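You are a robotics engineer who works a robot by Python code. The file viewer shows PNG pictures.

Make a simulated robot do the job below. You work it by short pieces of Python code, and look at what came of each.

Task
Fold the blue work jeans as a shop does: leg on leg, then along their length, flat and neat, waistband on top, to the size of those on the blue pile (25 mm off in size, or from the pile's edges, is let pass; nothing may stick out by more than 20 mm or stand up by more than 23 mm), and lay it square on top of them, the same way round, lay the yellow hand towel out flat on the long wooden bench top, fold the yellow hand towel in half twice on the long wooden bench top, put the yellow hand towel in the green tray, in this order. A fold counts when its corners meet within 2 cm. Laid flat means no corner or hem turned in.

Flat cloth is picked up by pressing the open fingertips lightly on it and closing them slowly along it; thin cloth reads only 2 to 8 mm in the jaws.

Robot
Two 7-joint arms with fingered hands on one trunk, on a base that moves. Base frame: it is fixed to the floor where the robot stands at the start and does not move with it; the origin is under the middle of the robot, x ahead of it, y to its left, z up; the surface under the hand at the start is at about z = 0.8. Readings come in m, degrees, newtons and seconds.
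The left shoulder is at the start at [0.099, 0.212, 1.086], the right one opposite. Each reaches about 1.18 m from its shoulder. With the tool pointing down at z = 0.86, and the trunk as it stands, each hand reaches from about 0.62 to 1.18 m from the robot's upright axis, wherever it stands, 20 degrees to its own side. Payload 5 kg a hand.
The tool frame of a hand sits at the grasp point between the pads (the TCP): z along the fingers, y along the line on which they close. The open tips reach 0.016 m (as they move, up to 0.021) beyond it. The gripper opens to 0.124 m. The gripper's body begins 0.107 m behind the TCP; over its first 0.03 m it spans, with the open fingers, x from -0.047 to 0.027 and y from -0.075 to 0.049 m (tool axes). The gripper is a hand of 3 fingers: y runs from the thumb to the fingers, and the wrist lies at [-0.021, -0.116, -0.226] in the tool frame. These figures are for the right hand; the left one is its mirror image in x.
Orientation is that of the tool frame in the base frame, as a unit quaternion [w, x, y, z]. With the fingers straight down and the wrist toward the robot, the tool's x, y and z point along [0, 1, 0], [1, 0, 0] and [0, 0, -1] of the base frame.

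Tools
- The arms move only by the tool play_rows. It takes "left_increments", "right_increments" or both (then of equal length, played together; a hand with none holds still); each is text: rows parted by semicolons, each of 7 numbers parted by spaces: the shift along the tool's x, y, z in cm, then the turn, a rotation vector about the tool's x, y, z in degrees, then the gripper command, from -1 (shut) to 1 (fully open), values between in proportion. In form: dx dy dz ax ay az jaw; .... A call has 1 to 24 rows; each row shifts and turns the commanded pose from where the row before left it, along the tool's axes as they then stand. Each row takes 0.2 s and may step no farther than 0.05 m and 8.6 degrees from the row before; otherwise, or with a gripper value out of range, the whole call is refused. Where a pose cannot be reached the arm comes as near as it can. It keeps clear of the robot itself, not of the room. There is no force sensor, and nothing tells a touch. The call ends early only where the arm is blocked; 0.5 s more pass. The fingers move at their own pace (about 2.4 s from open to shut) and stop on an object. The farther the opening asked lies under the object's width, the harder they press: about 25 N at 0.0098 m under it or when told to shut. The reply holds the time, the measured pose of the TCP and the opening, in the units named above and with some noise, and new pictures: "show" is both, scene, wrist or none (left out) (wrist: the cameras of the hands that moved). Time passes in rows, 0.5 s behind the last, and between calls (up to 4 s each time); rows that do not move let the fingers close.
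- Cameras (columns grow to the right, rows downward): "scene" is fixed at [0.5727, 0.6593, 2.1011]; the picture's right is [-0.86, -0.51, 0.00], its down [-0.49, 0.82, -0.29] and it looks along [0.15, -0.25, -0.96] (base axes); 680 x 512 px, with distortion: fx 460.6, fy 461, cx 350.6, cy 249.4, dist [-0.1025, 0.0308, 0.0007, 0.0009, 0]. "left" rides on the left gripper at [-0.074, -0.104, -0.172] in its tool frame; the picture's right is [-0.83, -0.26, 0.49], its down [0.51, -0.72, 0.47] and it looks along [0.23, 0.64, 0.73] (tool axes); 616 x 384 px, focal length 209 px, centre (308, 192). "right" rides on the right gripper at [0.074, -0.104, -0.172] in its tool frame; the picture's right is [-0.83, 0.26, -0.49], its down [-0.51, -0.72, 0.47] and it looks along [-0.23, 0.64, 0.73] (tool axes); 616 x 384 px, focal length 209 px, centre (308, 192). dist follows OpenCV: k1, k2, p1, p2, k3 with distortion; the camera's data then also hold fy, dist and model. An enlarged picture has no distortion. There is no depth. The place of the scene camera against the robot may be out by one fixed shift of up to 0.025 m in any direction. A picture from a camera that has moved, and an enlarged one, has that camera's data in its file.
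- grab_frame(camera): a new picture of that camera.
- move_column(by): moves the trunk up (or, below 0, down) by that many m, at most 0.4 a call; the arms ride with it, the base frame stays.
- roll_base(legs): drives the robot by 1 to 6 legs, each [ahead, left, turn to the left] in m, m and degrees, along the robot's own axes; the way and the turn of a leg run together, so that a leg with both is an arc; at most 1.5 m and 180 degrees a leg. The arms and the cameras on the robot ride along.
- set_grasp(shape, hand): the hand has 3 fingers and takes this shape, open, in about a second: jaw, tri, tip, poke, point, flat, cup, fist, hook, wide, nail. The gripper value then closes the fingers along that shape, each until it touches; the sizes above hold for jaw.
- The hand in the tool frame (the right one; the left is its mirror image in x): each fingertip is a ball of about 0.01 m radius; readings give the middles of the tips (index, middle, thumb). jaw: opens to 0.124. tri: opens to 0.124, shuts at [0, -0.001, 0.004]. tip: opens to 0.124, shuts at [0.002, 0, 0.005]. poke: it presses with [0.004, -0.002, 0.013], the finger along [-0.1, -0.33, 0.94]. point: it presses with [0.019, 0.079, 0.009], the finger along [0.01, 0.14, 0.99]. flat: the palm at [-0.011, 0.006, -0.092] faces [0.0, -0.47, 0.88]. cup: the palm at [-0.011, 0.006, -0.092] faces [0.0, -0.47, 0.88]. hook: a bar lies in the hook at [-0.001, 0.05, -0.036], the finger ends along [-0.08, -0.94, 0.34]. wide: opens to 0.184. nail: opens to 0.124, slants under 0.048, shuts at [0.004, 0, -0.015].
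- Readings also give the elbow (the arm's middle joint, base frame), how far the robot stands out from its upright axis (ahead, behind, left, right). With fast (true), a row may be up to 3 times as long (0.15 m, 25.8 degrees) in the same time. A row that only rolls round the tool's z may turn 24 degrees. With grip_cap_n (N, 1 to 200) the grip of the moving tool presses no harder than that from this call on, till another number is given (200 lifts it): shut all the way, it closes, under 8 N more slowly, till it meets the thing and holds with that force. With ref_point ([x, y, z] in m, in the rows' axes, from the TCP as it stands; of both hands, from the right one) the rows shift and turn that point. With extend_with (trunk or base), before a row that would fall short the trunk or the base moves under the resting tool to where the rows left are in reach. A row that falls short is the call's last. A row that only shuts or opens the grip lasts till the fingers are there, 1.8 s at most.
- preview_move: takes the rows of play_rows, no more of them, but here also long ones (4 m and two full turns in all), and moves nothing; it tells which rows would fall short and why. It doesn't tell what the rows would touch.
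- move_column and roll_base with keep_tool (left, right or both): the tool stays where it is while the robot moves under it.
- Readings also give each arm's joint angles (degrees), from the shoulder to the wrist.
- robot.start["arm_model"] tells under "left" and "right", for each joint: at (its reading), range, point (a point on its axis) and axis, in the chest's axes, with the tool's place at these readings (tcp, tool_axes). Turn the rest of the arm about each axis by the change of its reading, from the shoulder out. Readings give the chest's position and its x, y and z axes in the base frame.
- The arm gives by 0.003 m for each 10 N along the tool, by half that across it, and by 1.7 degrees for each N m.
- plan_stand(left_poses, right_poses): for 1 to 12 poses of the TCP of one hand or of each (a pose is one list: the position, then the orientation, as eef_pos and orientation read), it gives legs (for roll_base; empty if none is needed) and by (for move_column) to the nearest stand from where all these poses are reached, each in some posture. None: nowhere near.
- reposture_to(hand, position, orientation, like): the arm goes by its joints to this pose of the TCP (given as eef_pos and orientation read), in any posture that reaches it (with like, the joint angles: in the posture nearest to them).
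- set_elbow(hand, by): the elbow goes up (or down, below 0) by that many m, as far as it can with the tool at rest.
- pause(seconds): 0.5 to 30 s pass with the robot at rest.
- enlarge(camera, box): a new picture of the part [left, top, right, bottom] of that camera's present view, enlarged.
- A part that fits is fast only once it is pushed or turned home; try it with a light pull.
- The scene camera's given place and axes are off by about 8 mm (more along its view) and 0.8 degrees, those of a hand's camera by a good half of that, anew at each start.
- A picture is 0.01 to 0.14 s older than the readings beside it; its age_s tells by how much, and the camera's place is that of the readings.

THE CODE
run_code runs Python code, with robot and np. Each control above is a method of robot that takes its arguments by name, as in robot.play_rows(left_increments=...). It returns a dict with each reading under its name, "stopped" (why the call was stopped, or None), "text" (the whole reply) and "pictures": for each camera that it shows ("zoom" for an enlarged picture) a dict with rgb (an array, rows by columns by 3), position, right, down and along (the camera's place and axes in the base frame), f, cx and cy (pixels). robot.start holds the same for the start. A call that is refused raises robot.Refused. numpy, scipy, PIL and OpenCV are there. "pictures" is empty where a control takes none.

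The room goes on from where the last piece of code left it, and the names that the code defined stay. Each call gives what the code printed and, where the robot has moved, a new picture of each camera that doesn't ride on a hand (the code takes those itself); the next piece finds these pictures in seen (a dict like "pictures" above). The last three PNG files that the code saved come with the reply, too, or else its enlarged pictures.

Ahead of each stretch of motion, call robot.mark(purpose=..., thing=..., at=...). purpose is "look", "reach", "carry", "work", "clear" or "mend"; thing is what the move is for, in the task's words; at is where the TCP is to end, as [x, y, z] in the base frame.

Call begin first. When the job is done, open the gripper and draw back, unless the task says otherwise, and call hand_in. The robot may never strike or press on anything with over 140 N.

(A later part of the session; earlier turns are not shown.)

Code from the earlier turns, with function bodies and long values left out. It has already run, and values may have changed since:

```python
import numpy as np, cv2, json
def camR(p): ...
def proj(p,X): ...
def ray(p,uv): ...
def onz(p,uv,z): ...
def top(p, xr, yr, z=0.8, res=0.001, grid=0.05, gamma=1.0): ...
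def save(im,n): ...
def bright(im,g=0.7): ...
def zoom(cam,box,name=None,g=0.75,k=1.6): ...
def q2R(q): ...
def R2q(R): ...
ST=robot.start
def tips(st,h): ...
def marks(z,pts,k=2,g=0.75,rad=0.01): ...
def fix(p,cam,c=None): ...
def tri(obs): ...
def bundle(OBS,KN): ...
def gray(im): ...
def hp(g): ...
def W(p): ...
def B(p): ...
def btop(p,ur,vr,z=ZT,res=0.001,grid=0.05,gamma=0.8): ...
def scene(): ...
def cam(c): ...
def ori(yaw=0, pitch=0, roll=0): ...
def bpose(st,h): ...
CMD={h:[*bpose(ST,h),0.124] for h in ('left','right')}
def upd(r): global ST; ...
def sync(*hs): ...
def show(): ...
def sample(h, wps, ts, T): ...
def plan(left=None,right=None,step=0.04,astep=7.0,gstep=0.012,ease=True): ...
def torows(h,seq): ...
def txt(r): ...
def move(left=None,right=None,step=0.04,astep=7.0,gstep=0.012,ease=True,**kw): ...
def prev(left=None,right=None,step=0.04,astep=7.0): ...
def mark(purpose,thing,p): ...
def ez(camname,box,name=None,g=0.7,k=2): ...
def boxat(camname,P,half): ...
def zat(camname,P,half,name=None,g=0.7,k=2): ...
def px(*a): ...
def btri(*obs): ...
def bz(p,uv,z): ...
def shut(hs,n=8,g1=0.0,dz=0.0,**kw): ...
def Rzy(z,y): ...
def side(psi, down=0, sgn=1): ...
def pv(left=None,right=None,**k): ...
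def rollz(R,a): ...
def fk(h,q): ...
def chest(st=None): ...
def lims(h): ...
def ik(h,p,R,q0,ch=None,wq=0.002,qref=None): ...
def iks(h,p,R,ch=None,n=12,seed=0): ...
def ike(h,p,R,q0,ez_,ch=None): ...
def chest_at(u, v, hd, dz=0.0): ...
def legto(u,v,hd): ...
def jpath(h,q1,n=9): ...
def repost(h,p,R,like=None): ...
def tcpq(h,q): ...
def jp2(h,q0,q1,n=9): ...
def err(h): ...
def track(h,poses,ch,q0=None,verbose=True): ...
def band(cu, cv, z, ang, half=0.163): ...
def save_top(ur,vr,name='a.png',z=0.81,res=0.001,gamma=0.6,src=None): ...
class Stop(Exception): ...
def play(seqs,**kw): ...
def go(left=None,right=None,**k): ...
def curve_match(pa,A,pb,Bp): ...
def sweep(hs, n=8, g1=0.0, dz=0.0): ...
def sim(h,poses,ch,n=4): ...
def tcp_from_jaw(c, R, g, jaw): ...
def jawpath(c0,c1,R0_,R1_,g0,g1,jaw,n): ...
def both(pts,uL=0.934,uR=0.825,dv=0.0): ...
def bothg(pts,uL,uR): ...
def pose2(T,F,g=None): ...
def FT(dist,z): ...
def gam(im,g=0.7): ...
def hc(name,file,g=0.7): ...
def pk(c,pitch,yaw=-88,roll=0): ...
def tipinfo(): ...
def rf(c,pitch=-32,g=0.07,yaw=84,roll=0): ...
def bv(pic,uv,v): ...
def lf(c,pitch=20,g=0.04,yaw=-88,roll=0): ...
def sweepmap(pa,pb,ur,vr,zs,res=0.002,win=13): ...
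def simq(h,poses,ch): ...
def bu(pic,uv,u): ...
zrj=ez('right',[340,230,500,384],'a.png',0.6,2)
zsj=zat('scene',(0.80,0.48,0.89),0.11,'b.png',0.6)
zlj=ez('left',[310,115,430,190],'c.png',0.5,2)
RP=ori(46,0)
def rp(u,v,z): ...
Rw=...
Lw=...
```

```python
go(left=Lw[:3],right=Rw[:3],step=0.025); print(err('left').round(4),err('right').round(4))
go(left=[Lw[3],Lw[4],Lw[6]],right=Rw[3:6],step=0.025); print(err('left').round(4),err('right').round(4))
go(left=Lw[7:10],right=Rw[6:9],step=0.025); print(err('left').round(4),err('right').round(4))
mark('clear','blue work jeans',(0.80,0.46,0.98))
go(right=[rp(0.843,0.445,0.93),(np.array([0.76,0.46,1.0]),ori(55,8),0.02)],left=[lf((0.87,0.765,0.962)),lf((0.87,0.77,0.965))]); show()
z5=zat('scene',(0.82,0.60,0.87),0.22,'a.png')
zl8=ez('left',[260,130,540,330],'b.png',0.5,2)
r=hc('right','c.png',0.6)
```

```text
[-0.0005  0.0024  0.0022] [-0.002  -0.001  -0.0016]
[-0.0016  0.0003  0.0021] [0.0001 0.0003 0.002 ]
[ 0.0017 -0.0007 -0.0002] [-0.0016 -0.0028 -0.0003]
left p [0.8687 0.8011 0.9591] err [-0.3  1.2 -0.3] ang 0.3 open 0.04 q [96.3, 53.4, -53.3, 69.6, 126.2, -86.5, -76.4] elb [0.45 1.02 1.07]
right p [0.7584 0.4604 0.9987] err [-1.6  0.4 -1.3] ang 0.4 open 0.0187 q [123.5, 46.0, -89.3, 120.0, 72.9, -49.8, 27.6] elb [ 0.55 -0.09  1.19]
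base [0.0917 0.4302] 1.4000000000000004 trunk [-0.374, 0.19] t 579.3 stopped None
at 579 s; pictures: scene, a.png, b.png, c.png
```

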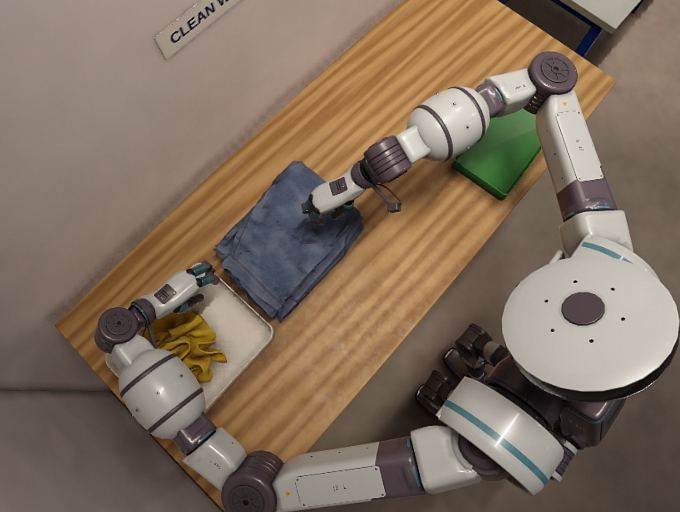

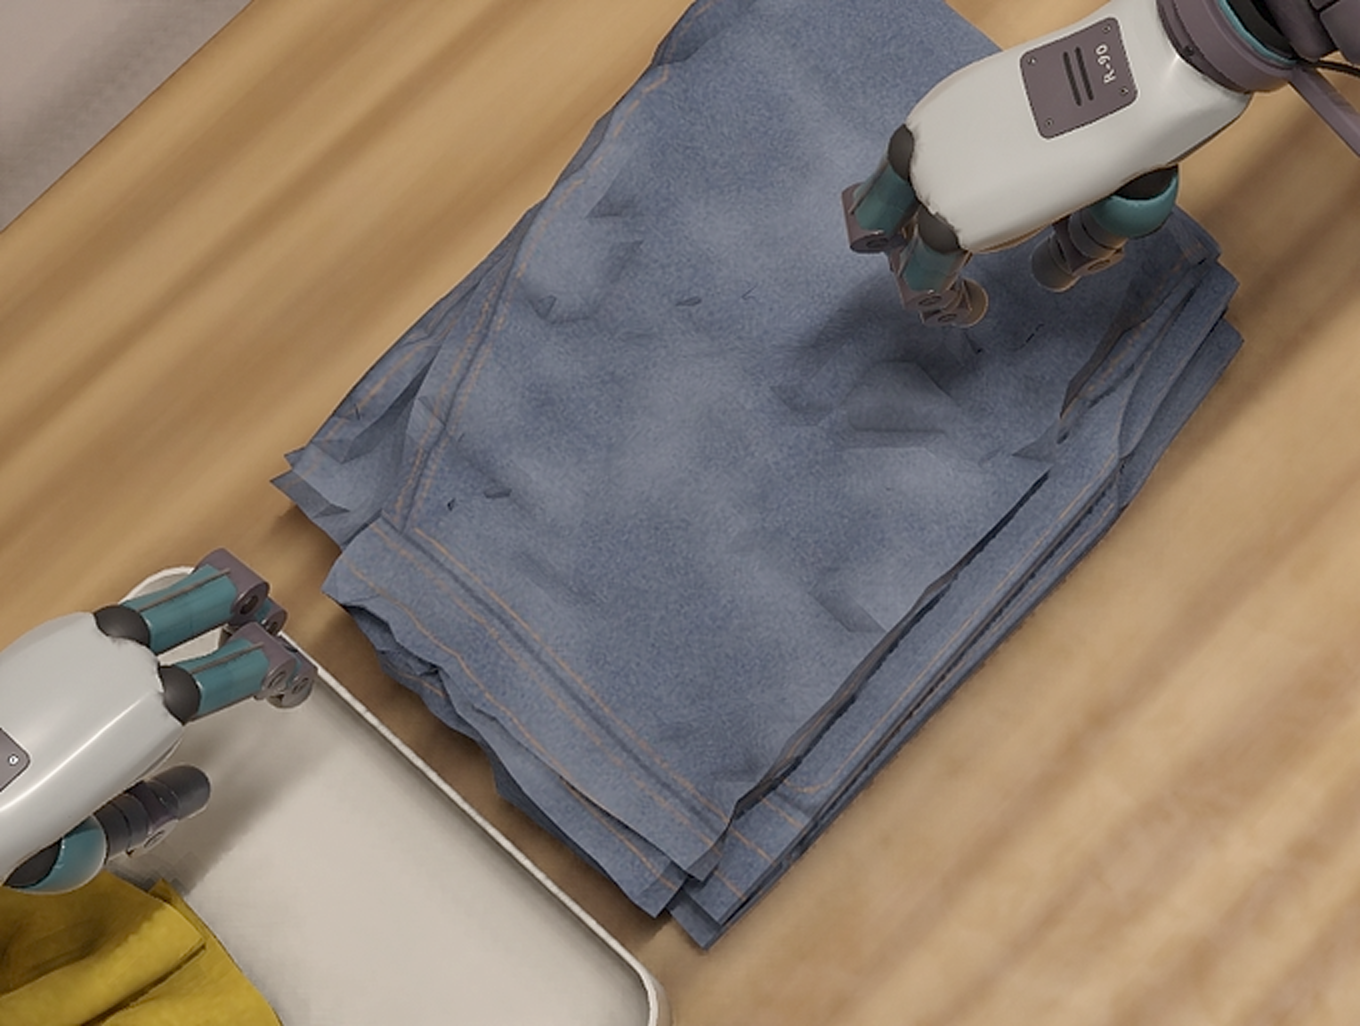

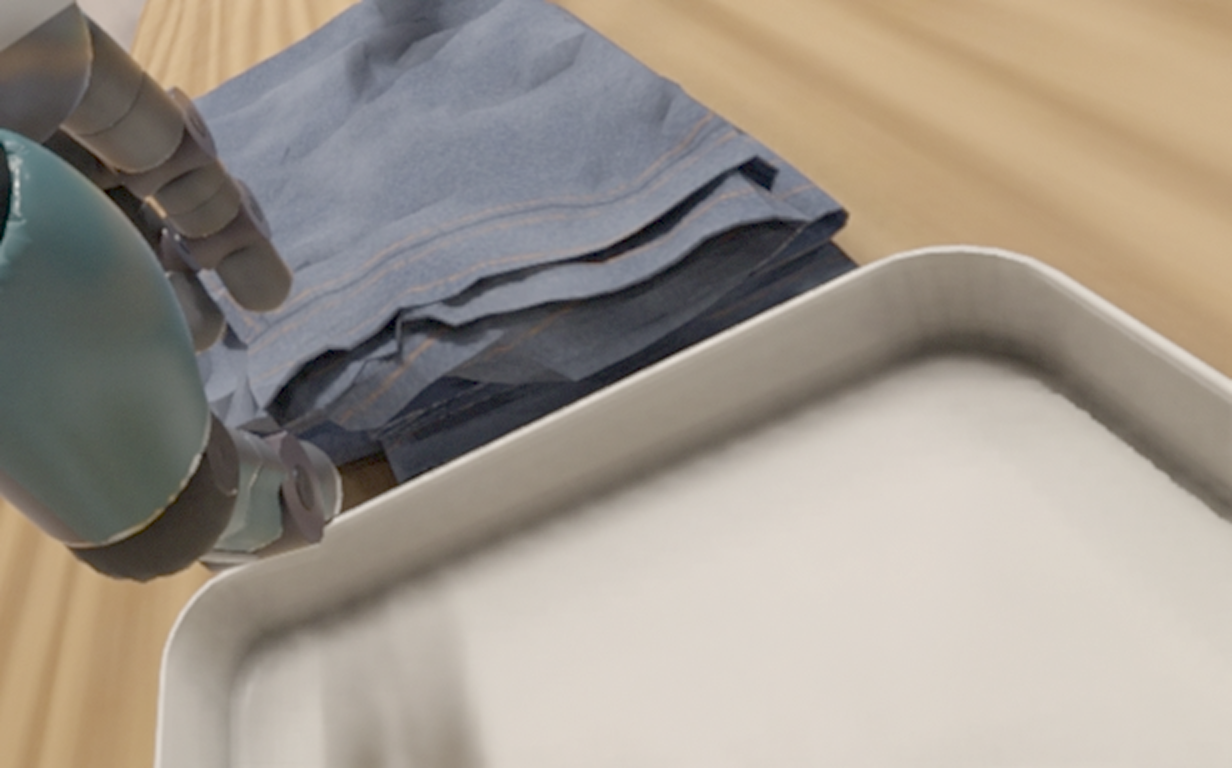

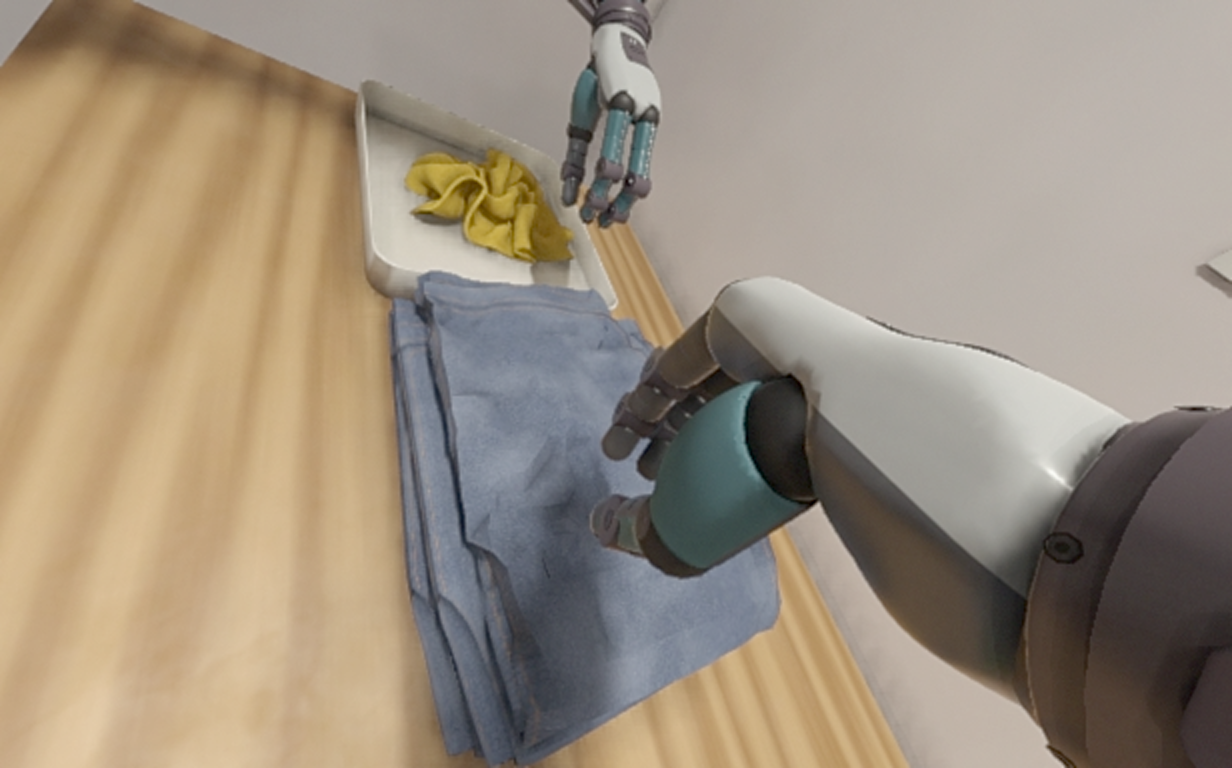

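```python
zrj=ez('right',[180,120,420,300],'c.png',0.6,2)
print('far corner',btri((z5,(343,605)),(zl8,(282,388))))
print('far corner2',btri((z5,(322,591)),(zl8,(266,407))))
print('L1 b',btri((z5,(444,668)),(zl8,(402,310))))
print('L1 a',btri((z5,(390,622)),(zl8,(345,349))))
for uv in [(496,790),(545,833),(657,917),(400,682),(322,591)]: print(bz(z5,uv,0.865).round(3))
for pa,pb in ((z5,zrj),(z5,zl8)):
    us,vs,H,C=sweepmap(pa,pb,(0.70,0.98),(0.35,0.73),np.arange(0.86,0.925,0.002))
    print('v   ',' '.join('%3d'%round(v*100) for v in vs[5::10]))
    for i in range(5,len(us),10): print('%.2f'%us[i],' '.join(('%3d'%round((H[i,j]-0.8)*1000) if C[i,j]>0.6 else '  .') for j in range(5,len(vs),10)))
```

```text
far corner (array([0.8956, 0.728 , 0.894 ]), [array([-2., -1.]), array([ 2., -1.])])
far corner2 (array([0.9066, 0.7295, 0.891 ]), [array([0., 0.]), array([-1.,  0.])])
L1 b (array([0.8431, 0.7186, 0.8925]), [array([1., 1.]), array([-2.,  0.])])
L1 a (array([0.8724, 0.7197, 0.8907]), [array([5., 5.]), array([-8.,  2.])])
[0.798 0.741 0.865]
[0.77  0.74  0.865]
[0.71  0.733 0.865]
[0.863 0.735 0.865]
[0.917 0.729 0.865]
v     72  70  68  66  64  62  60  58  56  54  52  50  48  46  44  42  40  38  36
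0.97 112 112 112   .   .   .   .   .   .   .   . 122   .   .   .   .   .   .   .
0.95   .   .   .   .   .   .   .   .   .   .   .   .   .   .   .   .   .   .   .
0.93   .   .   .   .   .   .   .   .   .   .   .   .   .   .   .   .   .   .   .
0.91   .   .   .   .   .   .   .   .   .   .   .   .   .   .   .   .   .   .   .
0.89   .   .   .  94  92   .   .   .   .   .   .   .   .   .   .   .   .   .   .
0.87   .   .   .  92  92   .   .   .   .   .   .   .   .   .   .   .   .   .   .
0.85   .   .  98  94  90  88   .   .   .   .   .   .   .   . 100   .   .   .   .
0.83 124   .  98  96  92  90  90   .   .   .   .   .   .   .   .   .   .   .   .
0.81 118   .   .  94  92  92  92  94   .   .   .   .   .   .   .   .   .   .   .
0.79   .   .   .   .  90  90  90  92  92  94  96  94  92   .   .   .   .   .   .
0.77   .   .   .  78  80  86  84  84  88  94 100  96  92   .   .   .   .   .   .
0.75   .  78  76  78  78  80  82  82  84  92  98  94  92   .   .   .   .   .   .
0.73   .   .   .  60  60  60  60  60  60  60  60  60   .   .   .   .   .   .   .
0.71   .   .   .  98  60  60  60  60  60  60  60  60  60   .   .   .   .   .   .
v     72  70  68  66  64  62  60  58  56  54  52  50  48  46  44  42  40  38  36
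0.97   .   .   .   .   .   .   .   .  72   .   .   .   .   .   .   .   .   .   .
0.95   .   .   .   .   .   .   .   .   .   .   .   .   .   .   .   .   .   .   .
0.93   .   .   .   .   .   .   .   .   .   .   .   .   .   .   .   .   .   .   .
0.91   .   .   .   .   .   .   .   .   .   .   .   .   .   .   .   .   .   .   .
0.89  94  94   .   .   .   .   .   .   .   .   .   .   .   .   .   .   .   .   .
0.87  94  94  94   .   .   .   .   .   .  84  86  86  90   .   .   .   .   .   .
0.85  92  92  94   .   .  86  86  86  88  86  86  86  94   .   .   .   .   . 110
0.83  94  94  94  94   .  88  88  90  90  90  88  86  92   .   .   .   .   . 108
0.81  94   .  92  92  90  88  90  90  92  90  88  86  84   .   .   .   .   .   .
0.79   .   .   .   .   .  84   .   .   .   .   .  84   .   .   .   .   .   .   .
0.77  72  72   .   .   .  76  76  78  82   .   .   .   .   .   .   .   .   .   .
0.75  70  70   .   .   .   .  74   .   .   .   .   .   .   .   .   .   .   .   .
0.73  70   .   .   . 110 108   .   .   .   .   .   .   .   .   .   .   .   .   .
0.71   .   .   .   . 110 108   .   .   .   .   .   .   .   .   .   .   .   .   .
at 579 s; pictures: c.png
```

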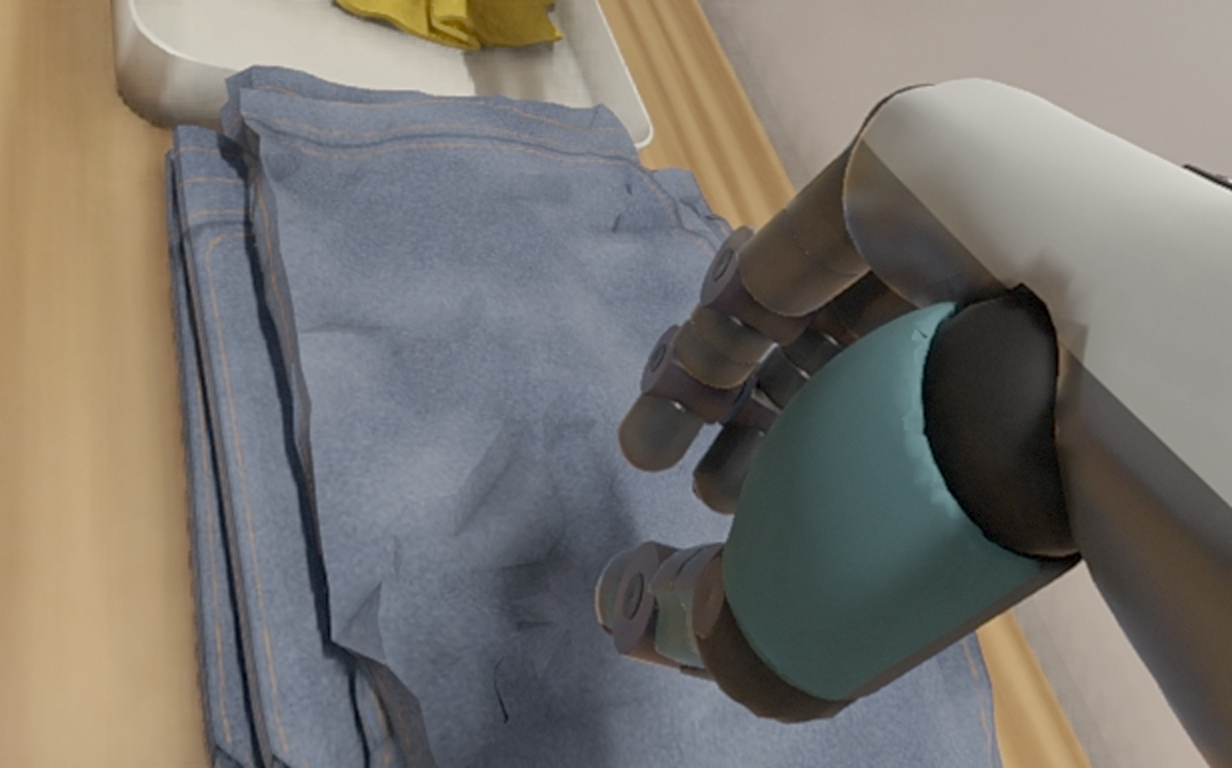

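```python
zs2=zat('scene',(0.73,0.56,0.87),0.16,'a.png',0.6)
zr2=ez('right',[190,135,330,384],'b.png',0.6,2)
sc=scene(); save(btop(sc,(0.62,1.05),(0.28,0.82),z=0.865,res=0.0005,gamma=0.6),'c.png')
```

```text
at 579 s; pictures: a.png, b.png, c.png
```

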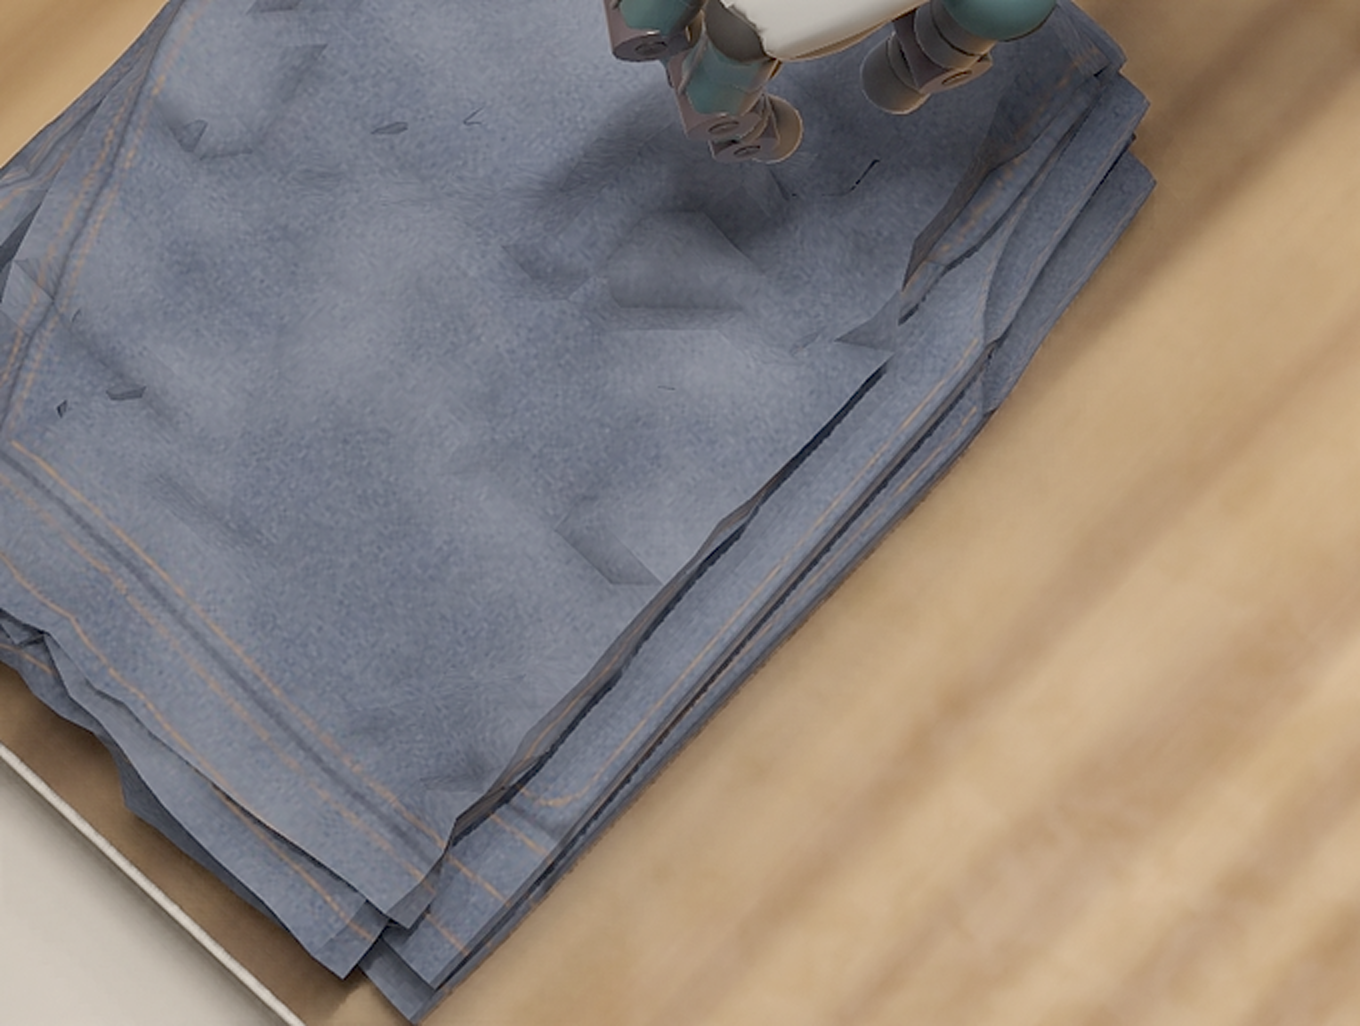

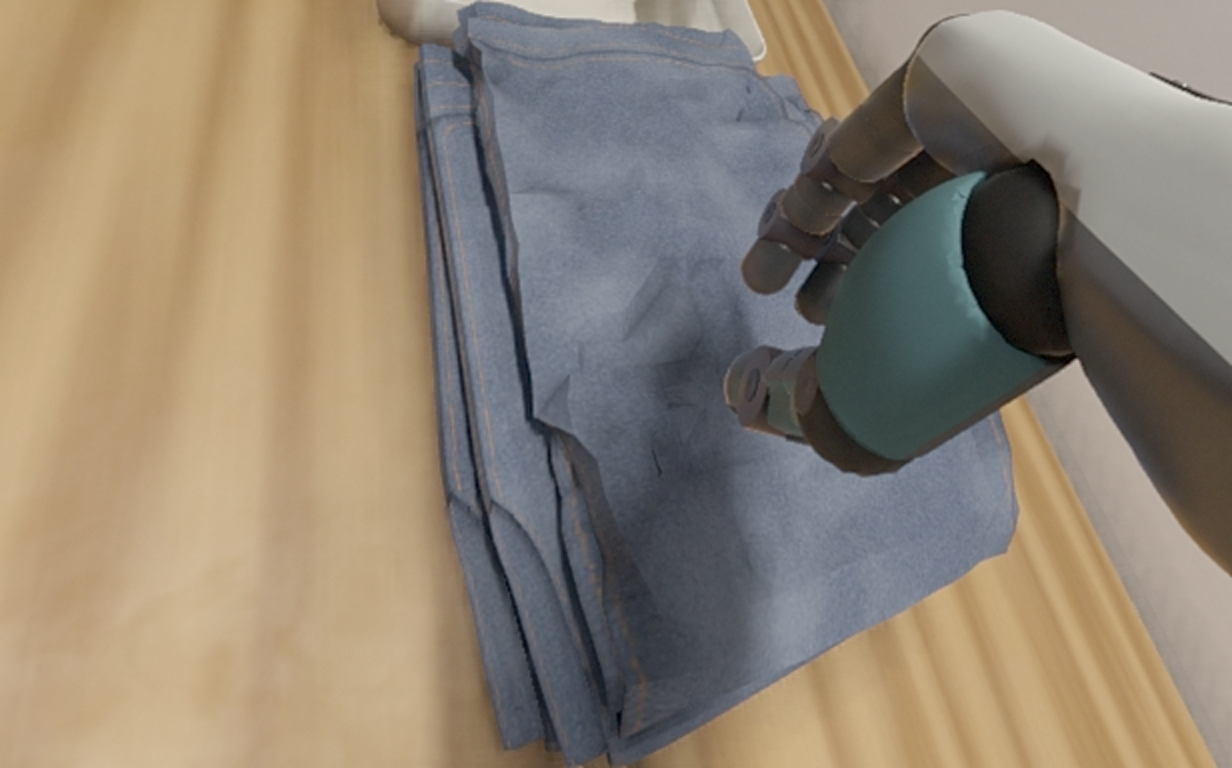

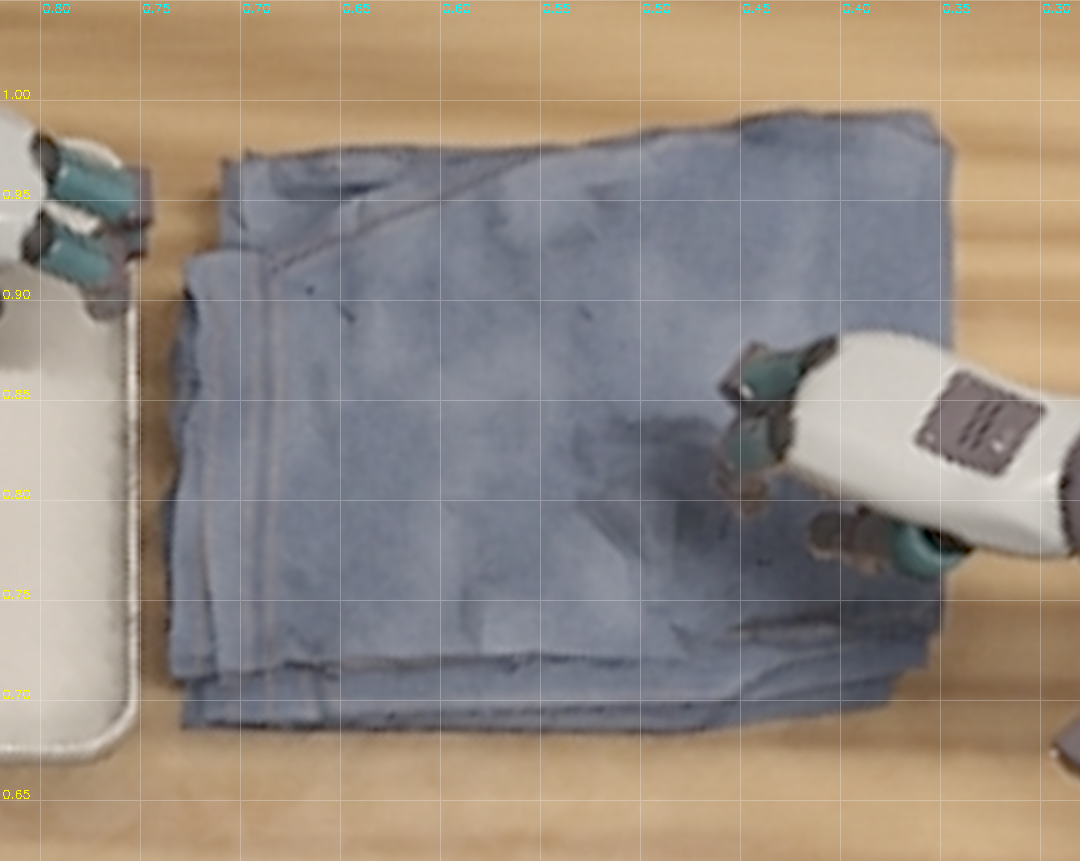

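```python
F=(0.757,0.560,0.886)
Rp=pose2((0.702,0.545,0.8665),F); RR=Rp[1]; print(Rp[0],Rp[2])
Rw=[(Rp[0]+np.array([-0.005,-0.015,0.06]),RR,0.042),(Rp[0]+np.array([-0.003,0,0.02]),RR,Rp[2])]
track('right',[(p,R) for p,R,g in Rw]+[(Rp[0]+np.array([-0.02,-0.01,0.0]),ori(15,30))],chest())
mark('work','blue work jeans',tuple(Rp[0]))
go(right=Rw); go(right=[Rp],step=0.006); show(); print([B(t).round(4) for t in tips(ST,'right')])
zl8=ez('left',[330,100,560,260],'b.png',0.5,2)
zr8=ez('right',[200,140,460,340],'c.png',0.55,2)
```

```text
[0.7281 0.5521 0.88  ] 0.03992823647538146
   right [0.72 0.54 0.94] [108.  29. -88. 131.  21. -90.  85.] e 0.000 m 13 elb [0.61 0.03 1.08]
   right [0.73 0.55 0.9 ] [103.  27. -88. 128.  16. -89.  84.] e 0.000 m 15 elb [0.6  0.04 1.05]
   right [0.71 0.54 0.88] [ 90.  29. -85. 132.  -4. -90.  79.] e 0.000 m 12 elb [0.56 0.03 0.96]
left p [0.8685 0.801  0.9593] err [-0.5  1.1 -0.1] ang 0.2 open 0.04 q [96.4, 53.4, -53.2, 69.8, 126.2, -86.5, -76.3] elb [0.45 1.02 1.07]
right p [0.7277 0.5522 0.8793] err [-0.4  0.1 -0.7] ang 0.2 open 0.0402 q [108.7, 27.3, -96.2, 127.4, 16.3, -86.3, 90.7] elb [0.61 0.05 1.08]
base [0.0917 0.4302] 1.4000000000000004 trunk [-0.374, 0.19] t 583.0 stopped None
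[array([0.7544, 0.5691, 0.8853]), array([0.7604, 0.5445, 0.8851]), array([0.7006, 0.5441, 0.8652])]
at 583 s; pictures: scene, b.png, c.png
```

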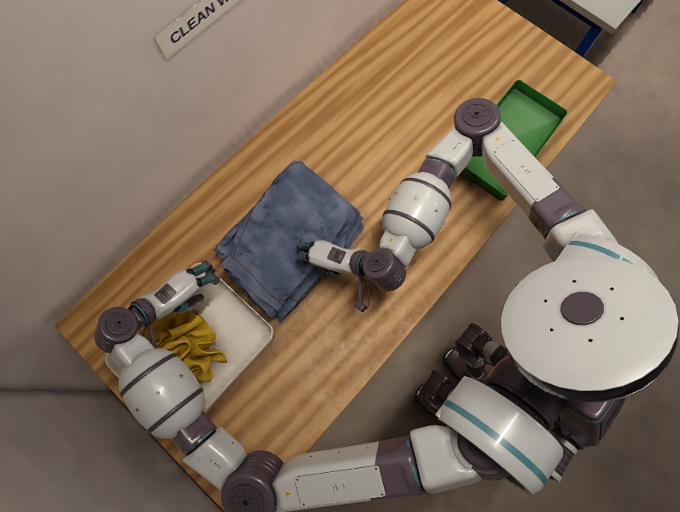

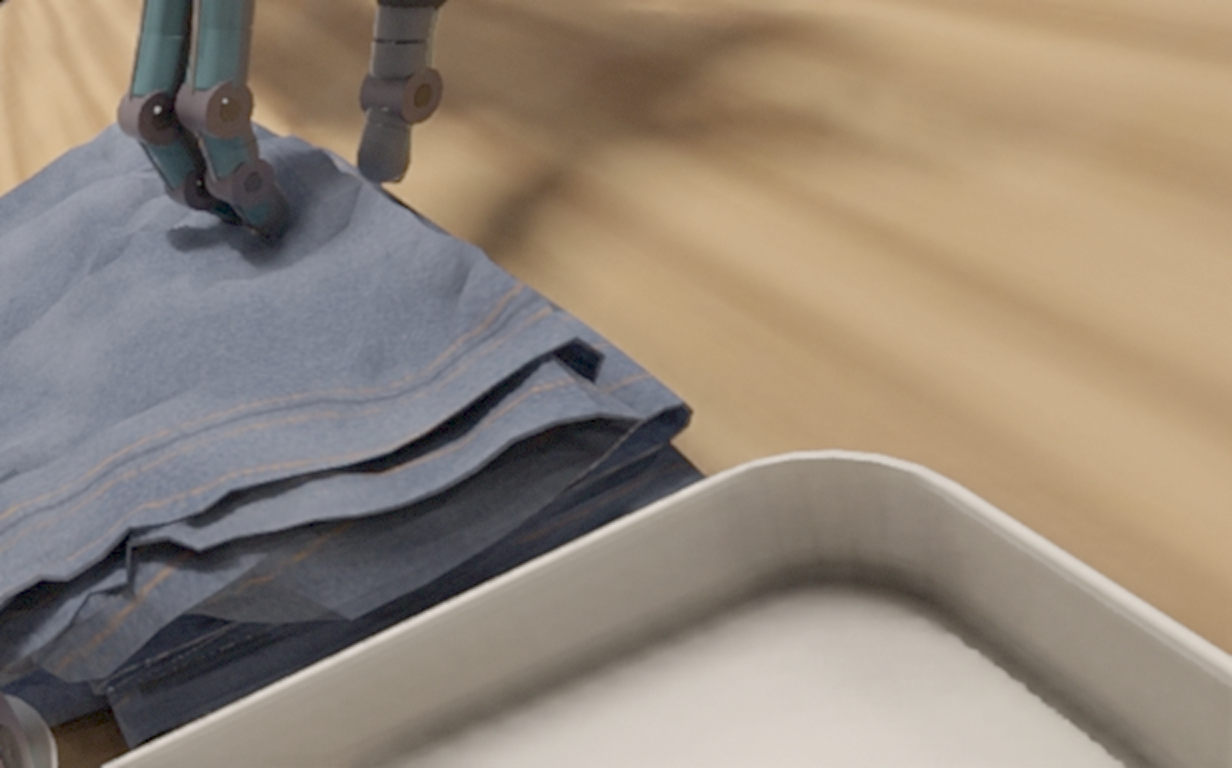

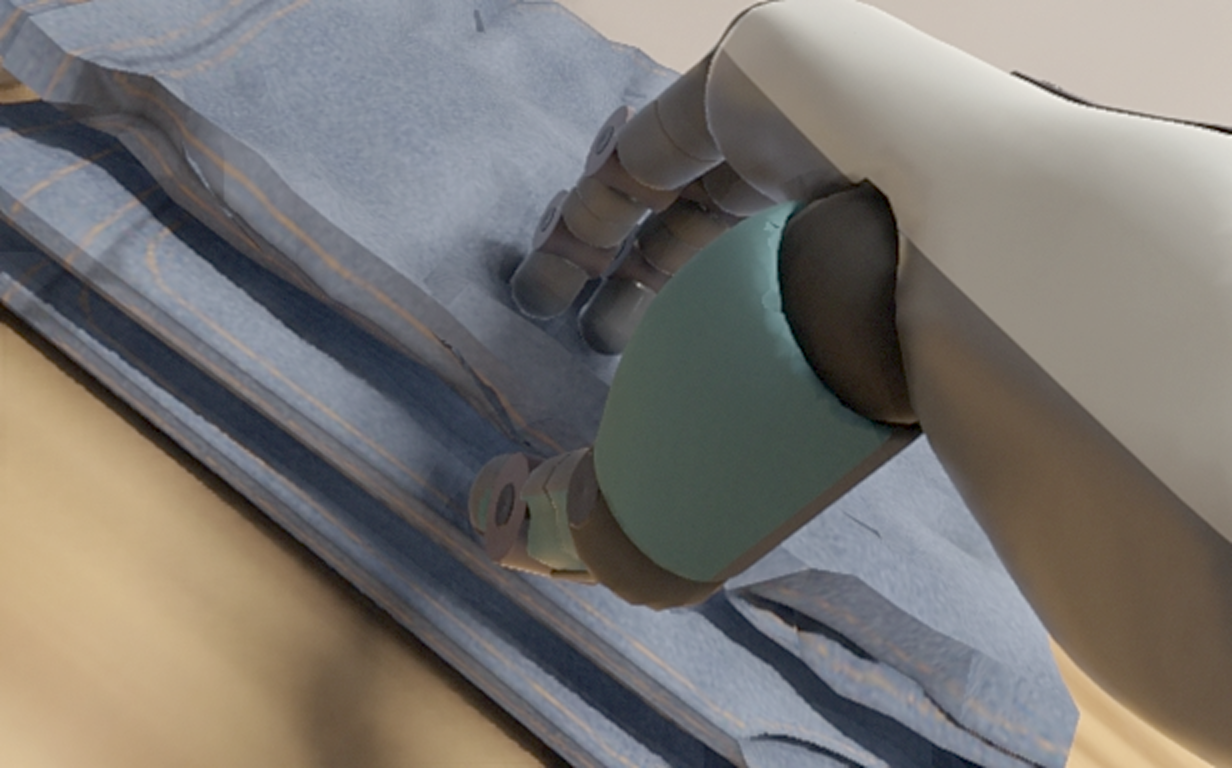

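```python
F=(0.757,0.560,0.881)
go(right=[pose2((0.727,0.552,0.863),F)],step=0.005,astep=3,gstep=0.005); print(err('right').round(4),[B(t).round(4) for t in tips(ST,'right')])
sweep({'right':0},n=4,g1=0.0); show()
p,R,g=CMD['right']
go(right=[(p+np.array([-0.006,-0.003,0.008]),R,0.0),(p+np.array([-0.022,-0.011,0.008]),R,0.0)],step=0.005); show()
zs2=zat('scene',(0.80,0.56,0.87),0.26,'a.png',0.6)
zl8=ez('left',[290,110,540,290],'b.png',0.5,2)
sc=scene(); save(btop(sc,(0.62,1.05),(0.28,0.82),z=0.865,res=0.0005,gamma=0.6),'c.png')
```

```text
[-0.0008 -0.0012 -0.0005] [array([0.7504, 0.5657, 0.8803]), array([0.7557, 0.5433, 0.8796]), array([0.7327, 0.5542, 0.8715])]
left p [0.8684 0.8009 0.9592] err [-0.6  1.  -0.2] ang 0.2 open 0.04 q [96.4, 53.4, -53.2, 69.8, 126.2, -86.5, -76.2] elb [0.45 1.02 1.07]
right p [0.7394 0.5541 0.8753] err [-0.5 -1.4 -0.1] ang 0.3 open 0.0111 q [106.0, 27.3, -100.6, 127.6, -1.3, -87.6, 94.9] elb [0.61 0.05 1.05]
base [0.0917 0.4302] 1.4000000000000004 trunk [-0.374, 0.19] t 585.8 stopped None
left p [0.8686 0.8011 0.959 ] err [-0.4  1.3 -0.4] ang 0.3 open 0.04 q [96.3, 53.4, -53.3, 69.7, 126.2, -86.5, -76.3] elb [0.45 1.02 1.07]
right p [0.7183 0.5438 0.8819] err [ 0.4 -0.6 -1.5] ang 0.3 open 0.0047 q [106.5, 28.1, -101.5, 131.0, -1.5, -90.1, 95.5] elb [0.6  0.04 1.06]
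base [0.0917 0.4302] 1.4000000000000004 trunk [-0.374, 0.19] t 587.8 stopped None
at 588 s; pictures: scene, a.png, b.png, c.png
```

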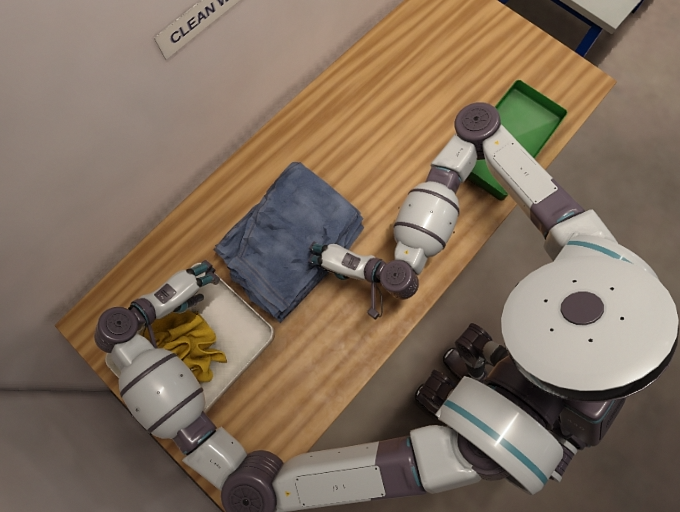

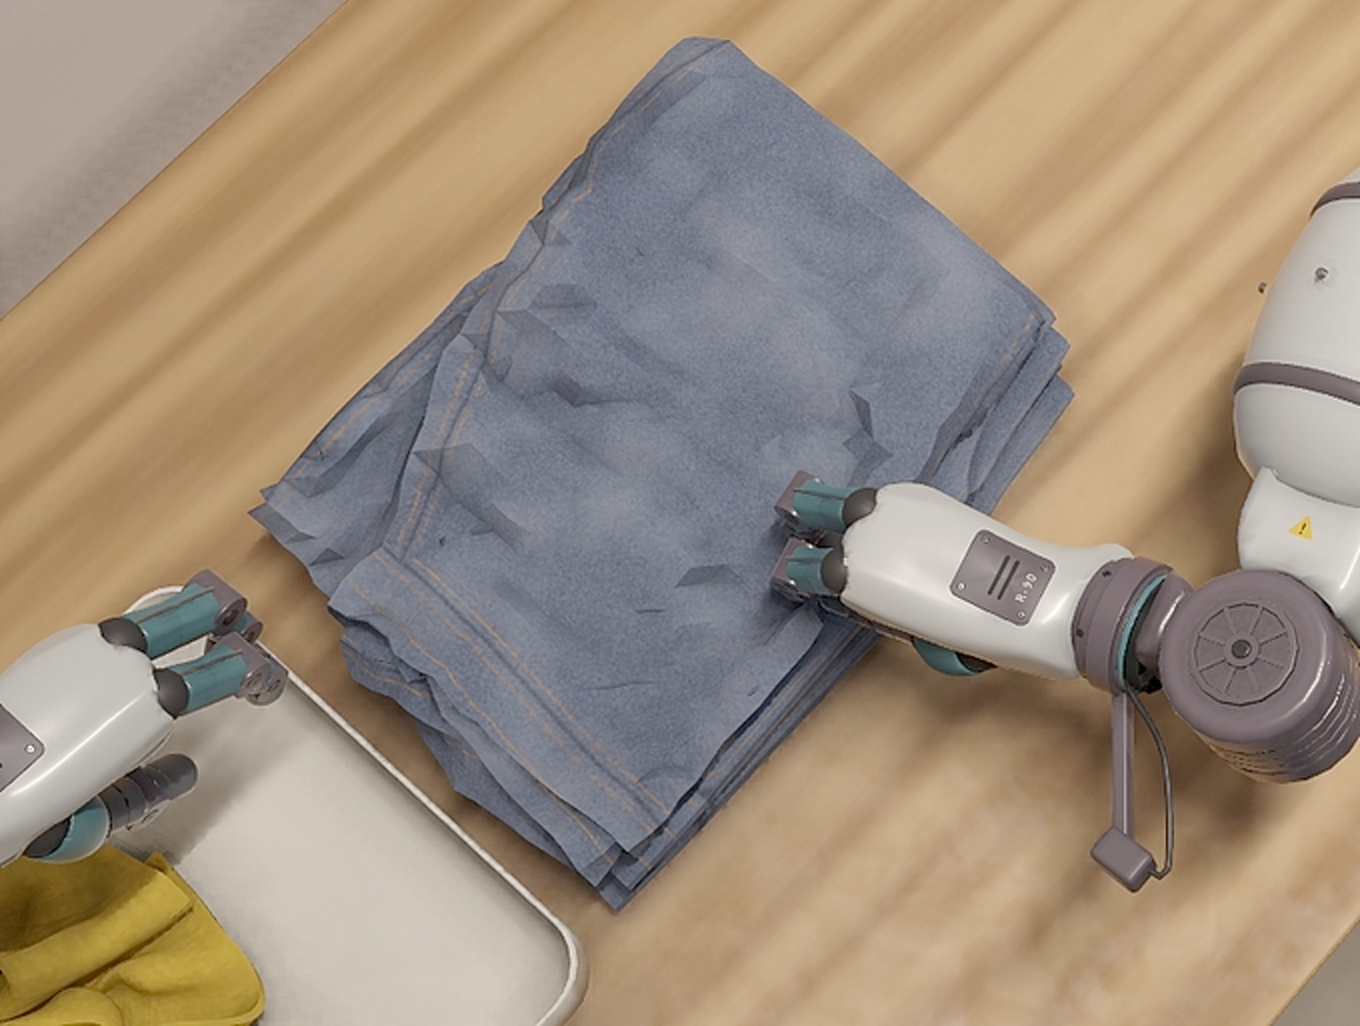

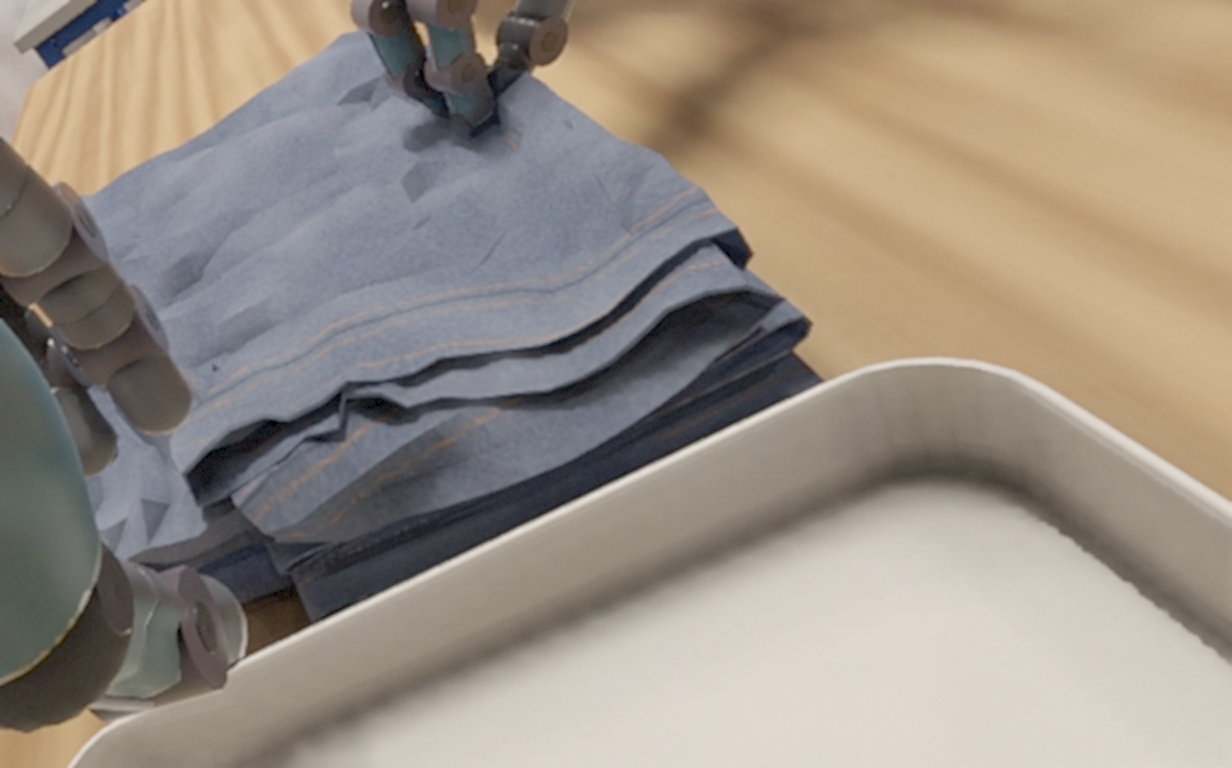

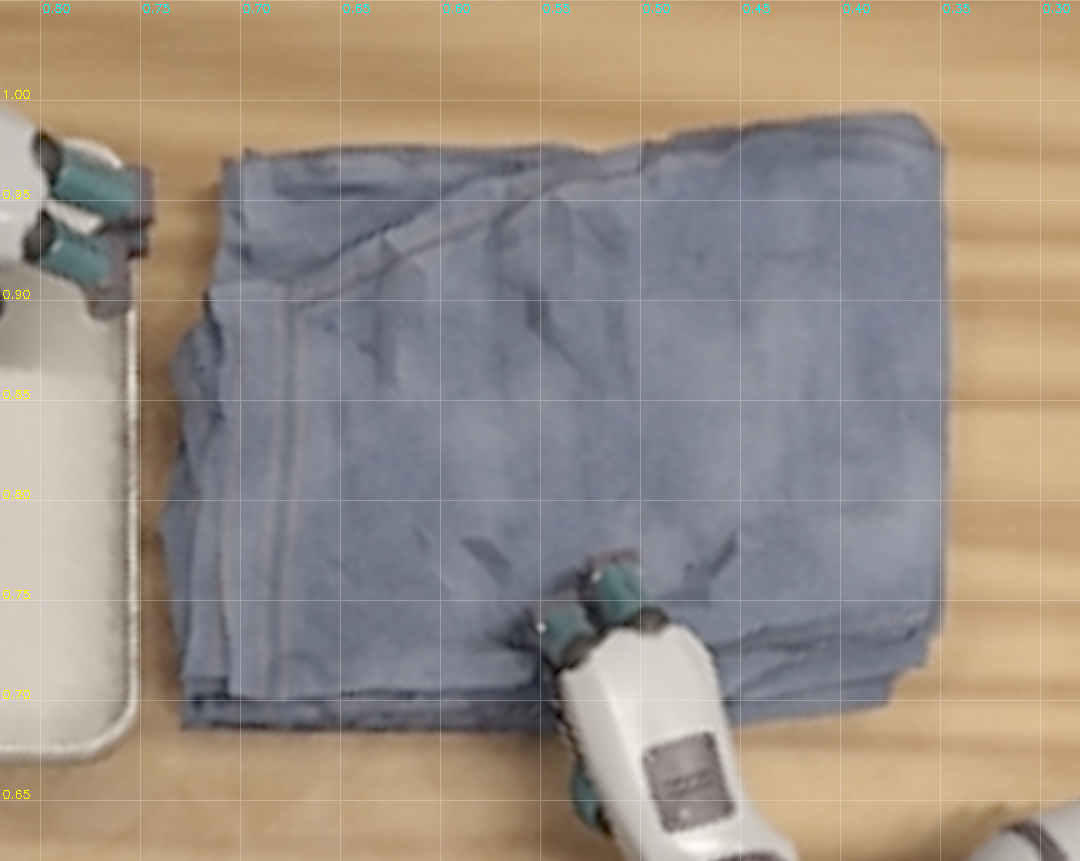

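```python
p,R,g=CMD['right']
mark('clear','blue work jeans',(0.66,0.55,0.95))
go(right=[(p+np.array([-0.002,0,-0.005]),R,0.0),(p+np.array([-0.002,0,-0.003]),R,0.018),(p+np.array([-0.022,-0.004,0.004]),R,0.022),((0.68,0.55,0.95),ori(25,22),0.022)],step=0.012,gstep=0.006); show()
zs2=zat('scene',(0.81,0.70,0.87),0.13,'a.png',0.55)
zl8=ez('left',[300,170,490,290],'b.png',0.5,2)
sc=scene(); save(btop(sc,(0.62,1.05),(0.28,0.82),z=0.865,res=0.0005,gamma=0.6),'c.png')
```

```text
left p [0.8685 0.801  0.9591] err [-0.5  1.1 -0.3] ang 0.3 open 0.04 q [96.3, 53.4, -53.3, 69.7, 126.2, -86.5, -76.3] elb [0.45 1.02 1.07]
right p [0.6792 0.5485 0.9507] err [-0.8 -1.5  0.7] ang 0.3 open 0.0215 q [114.0, 31.0, -93.1, 136.1, 22.3, -82.9, 86.1] elb [0.61 0.02 1.12]
base [0.0917 0.4302] 1.4000000000000004 trunk [-0.374, 0.19] t 590.9 stopped None
at 591 s; pictures: scene, a.png, b.png, c.png
```

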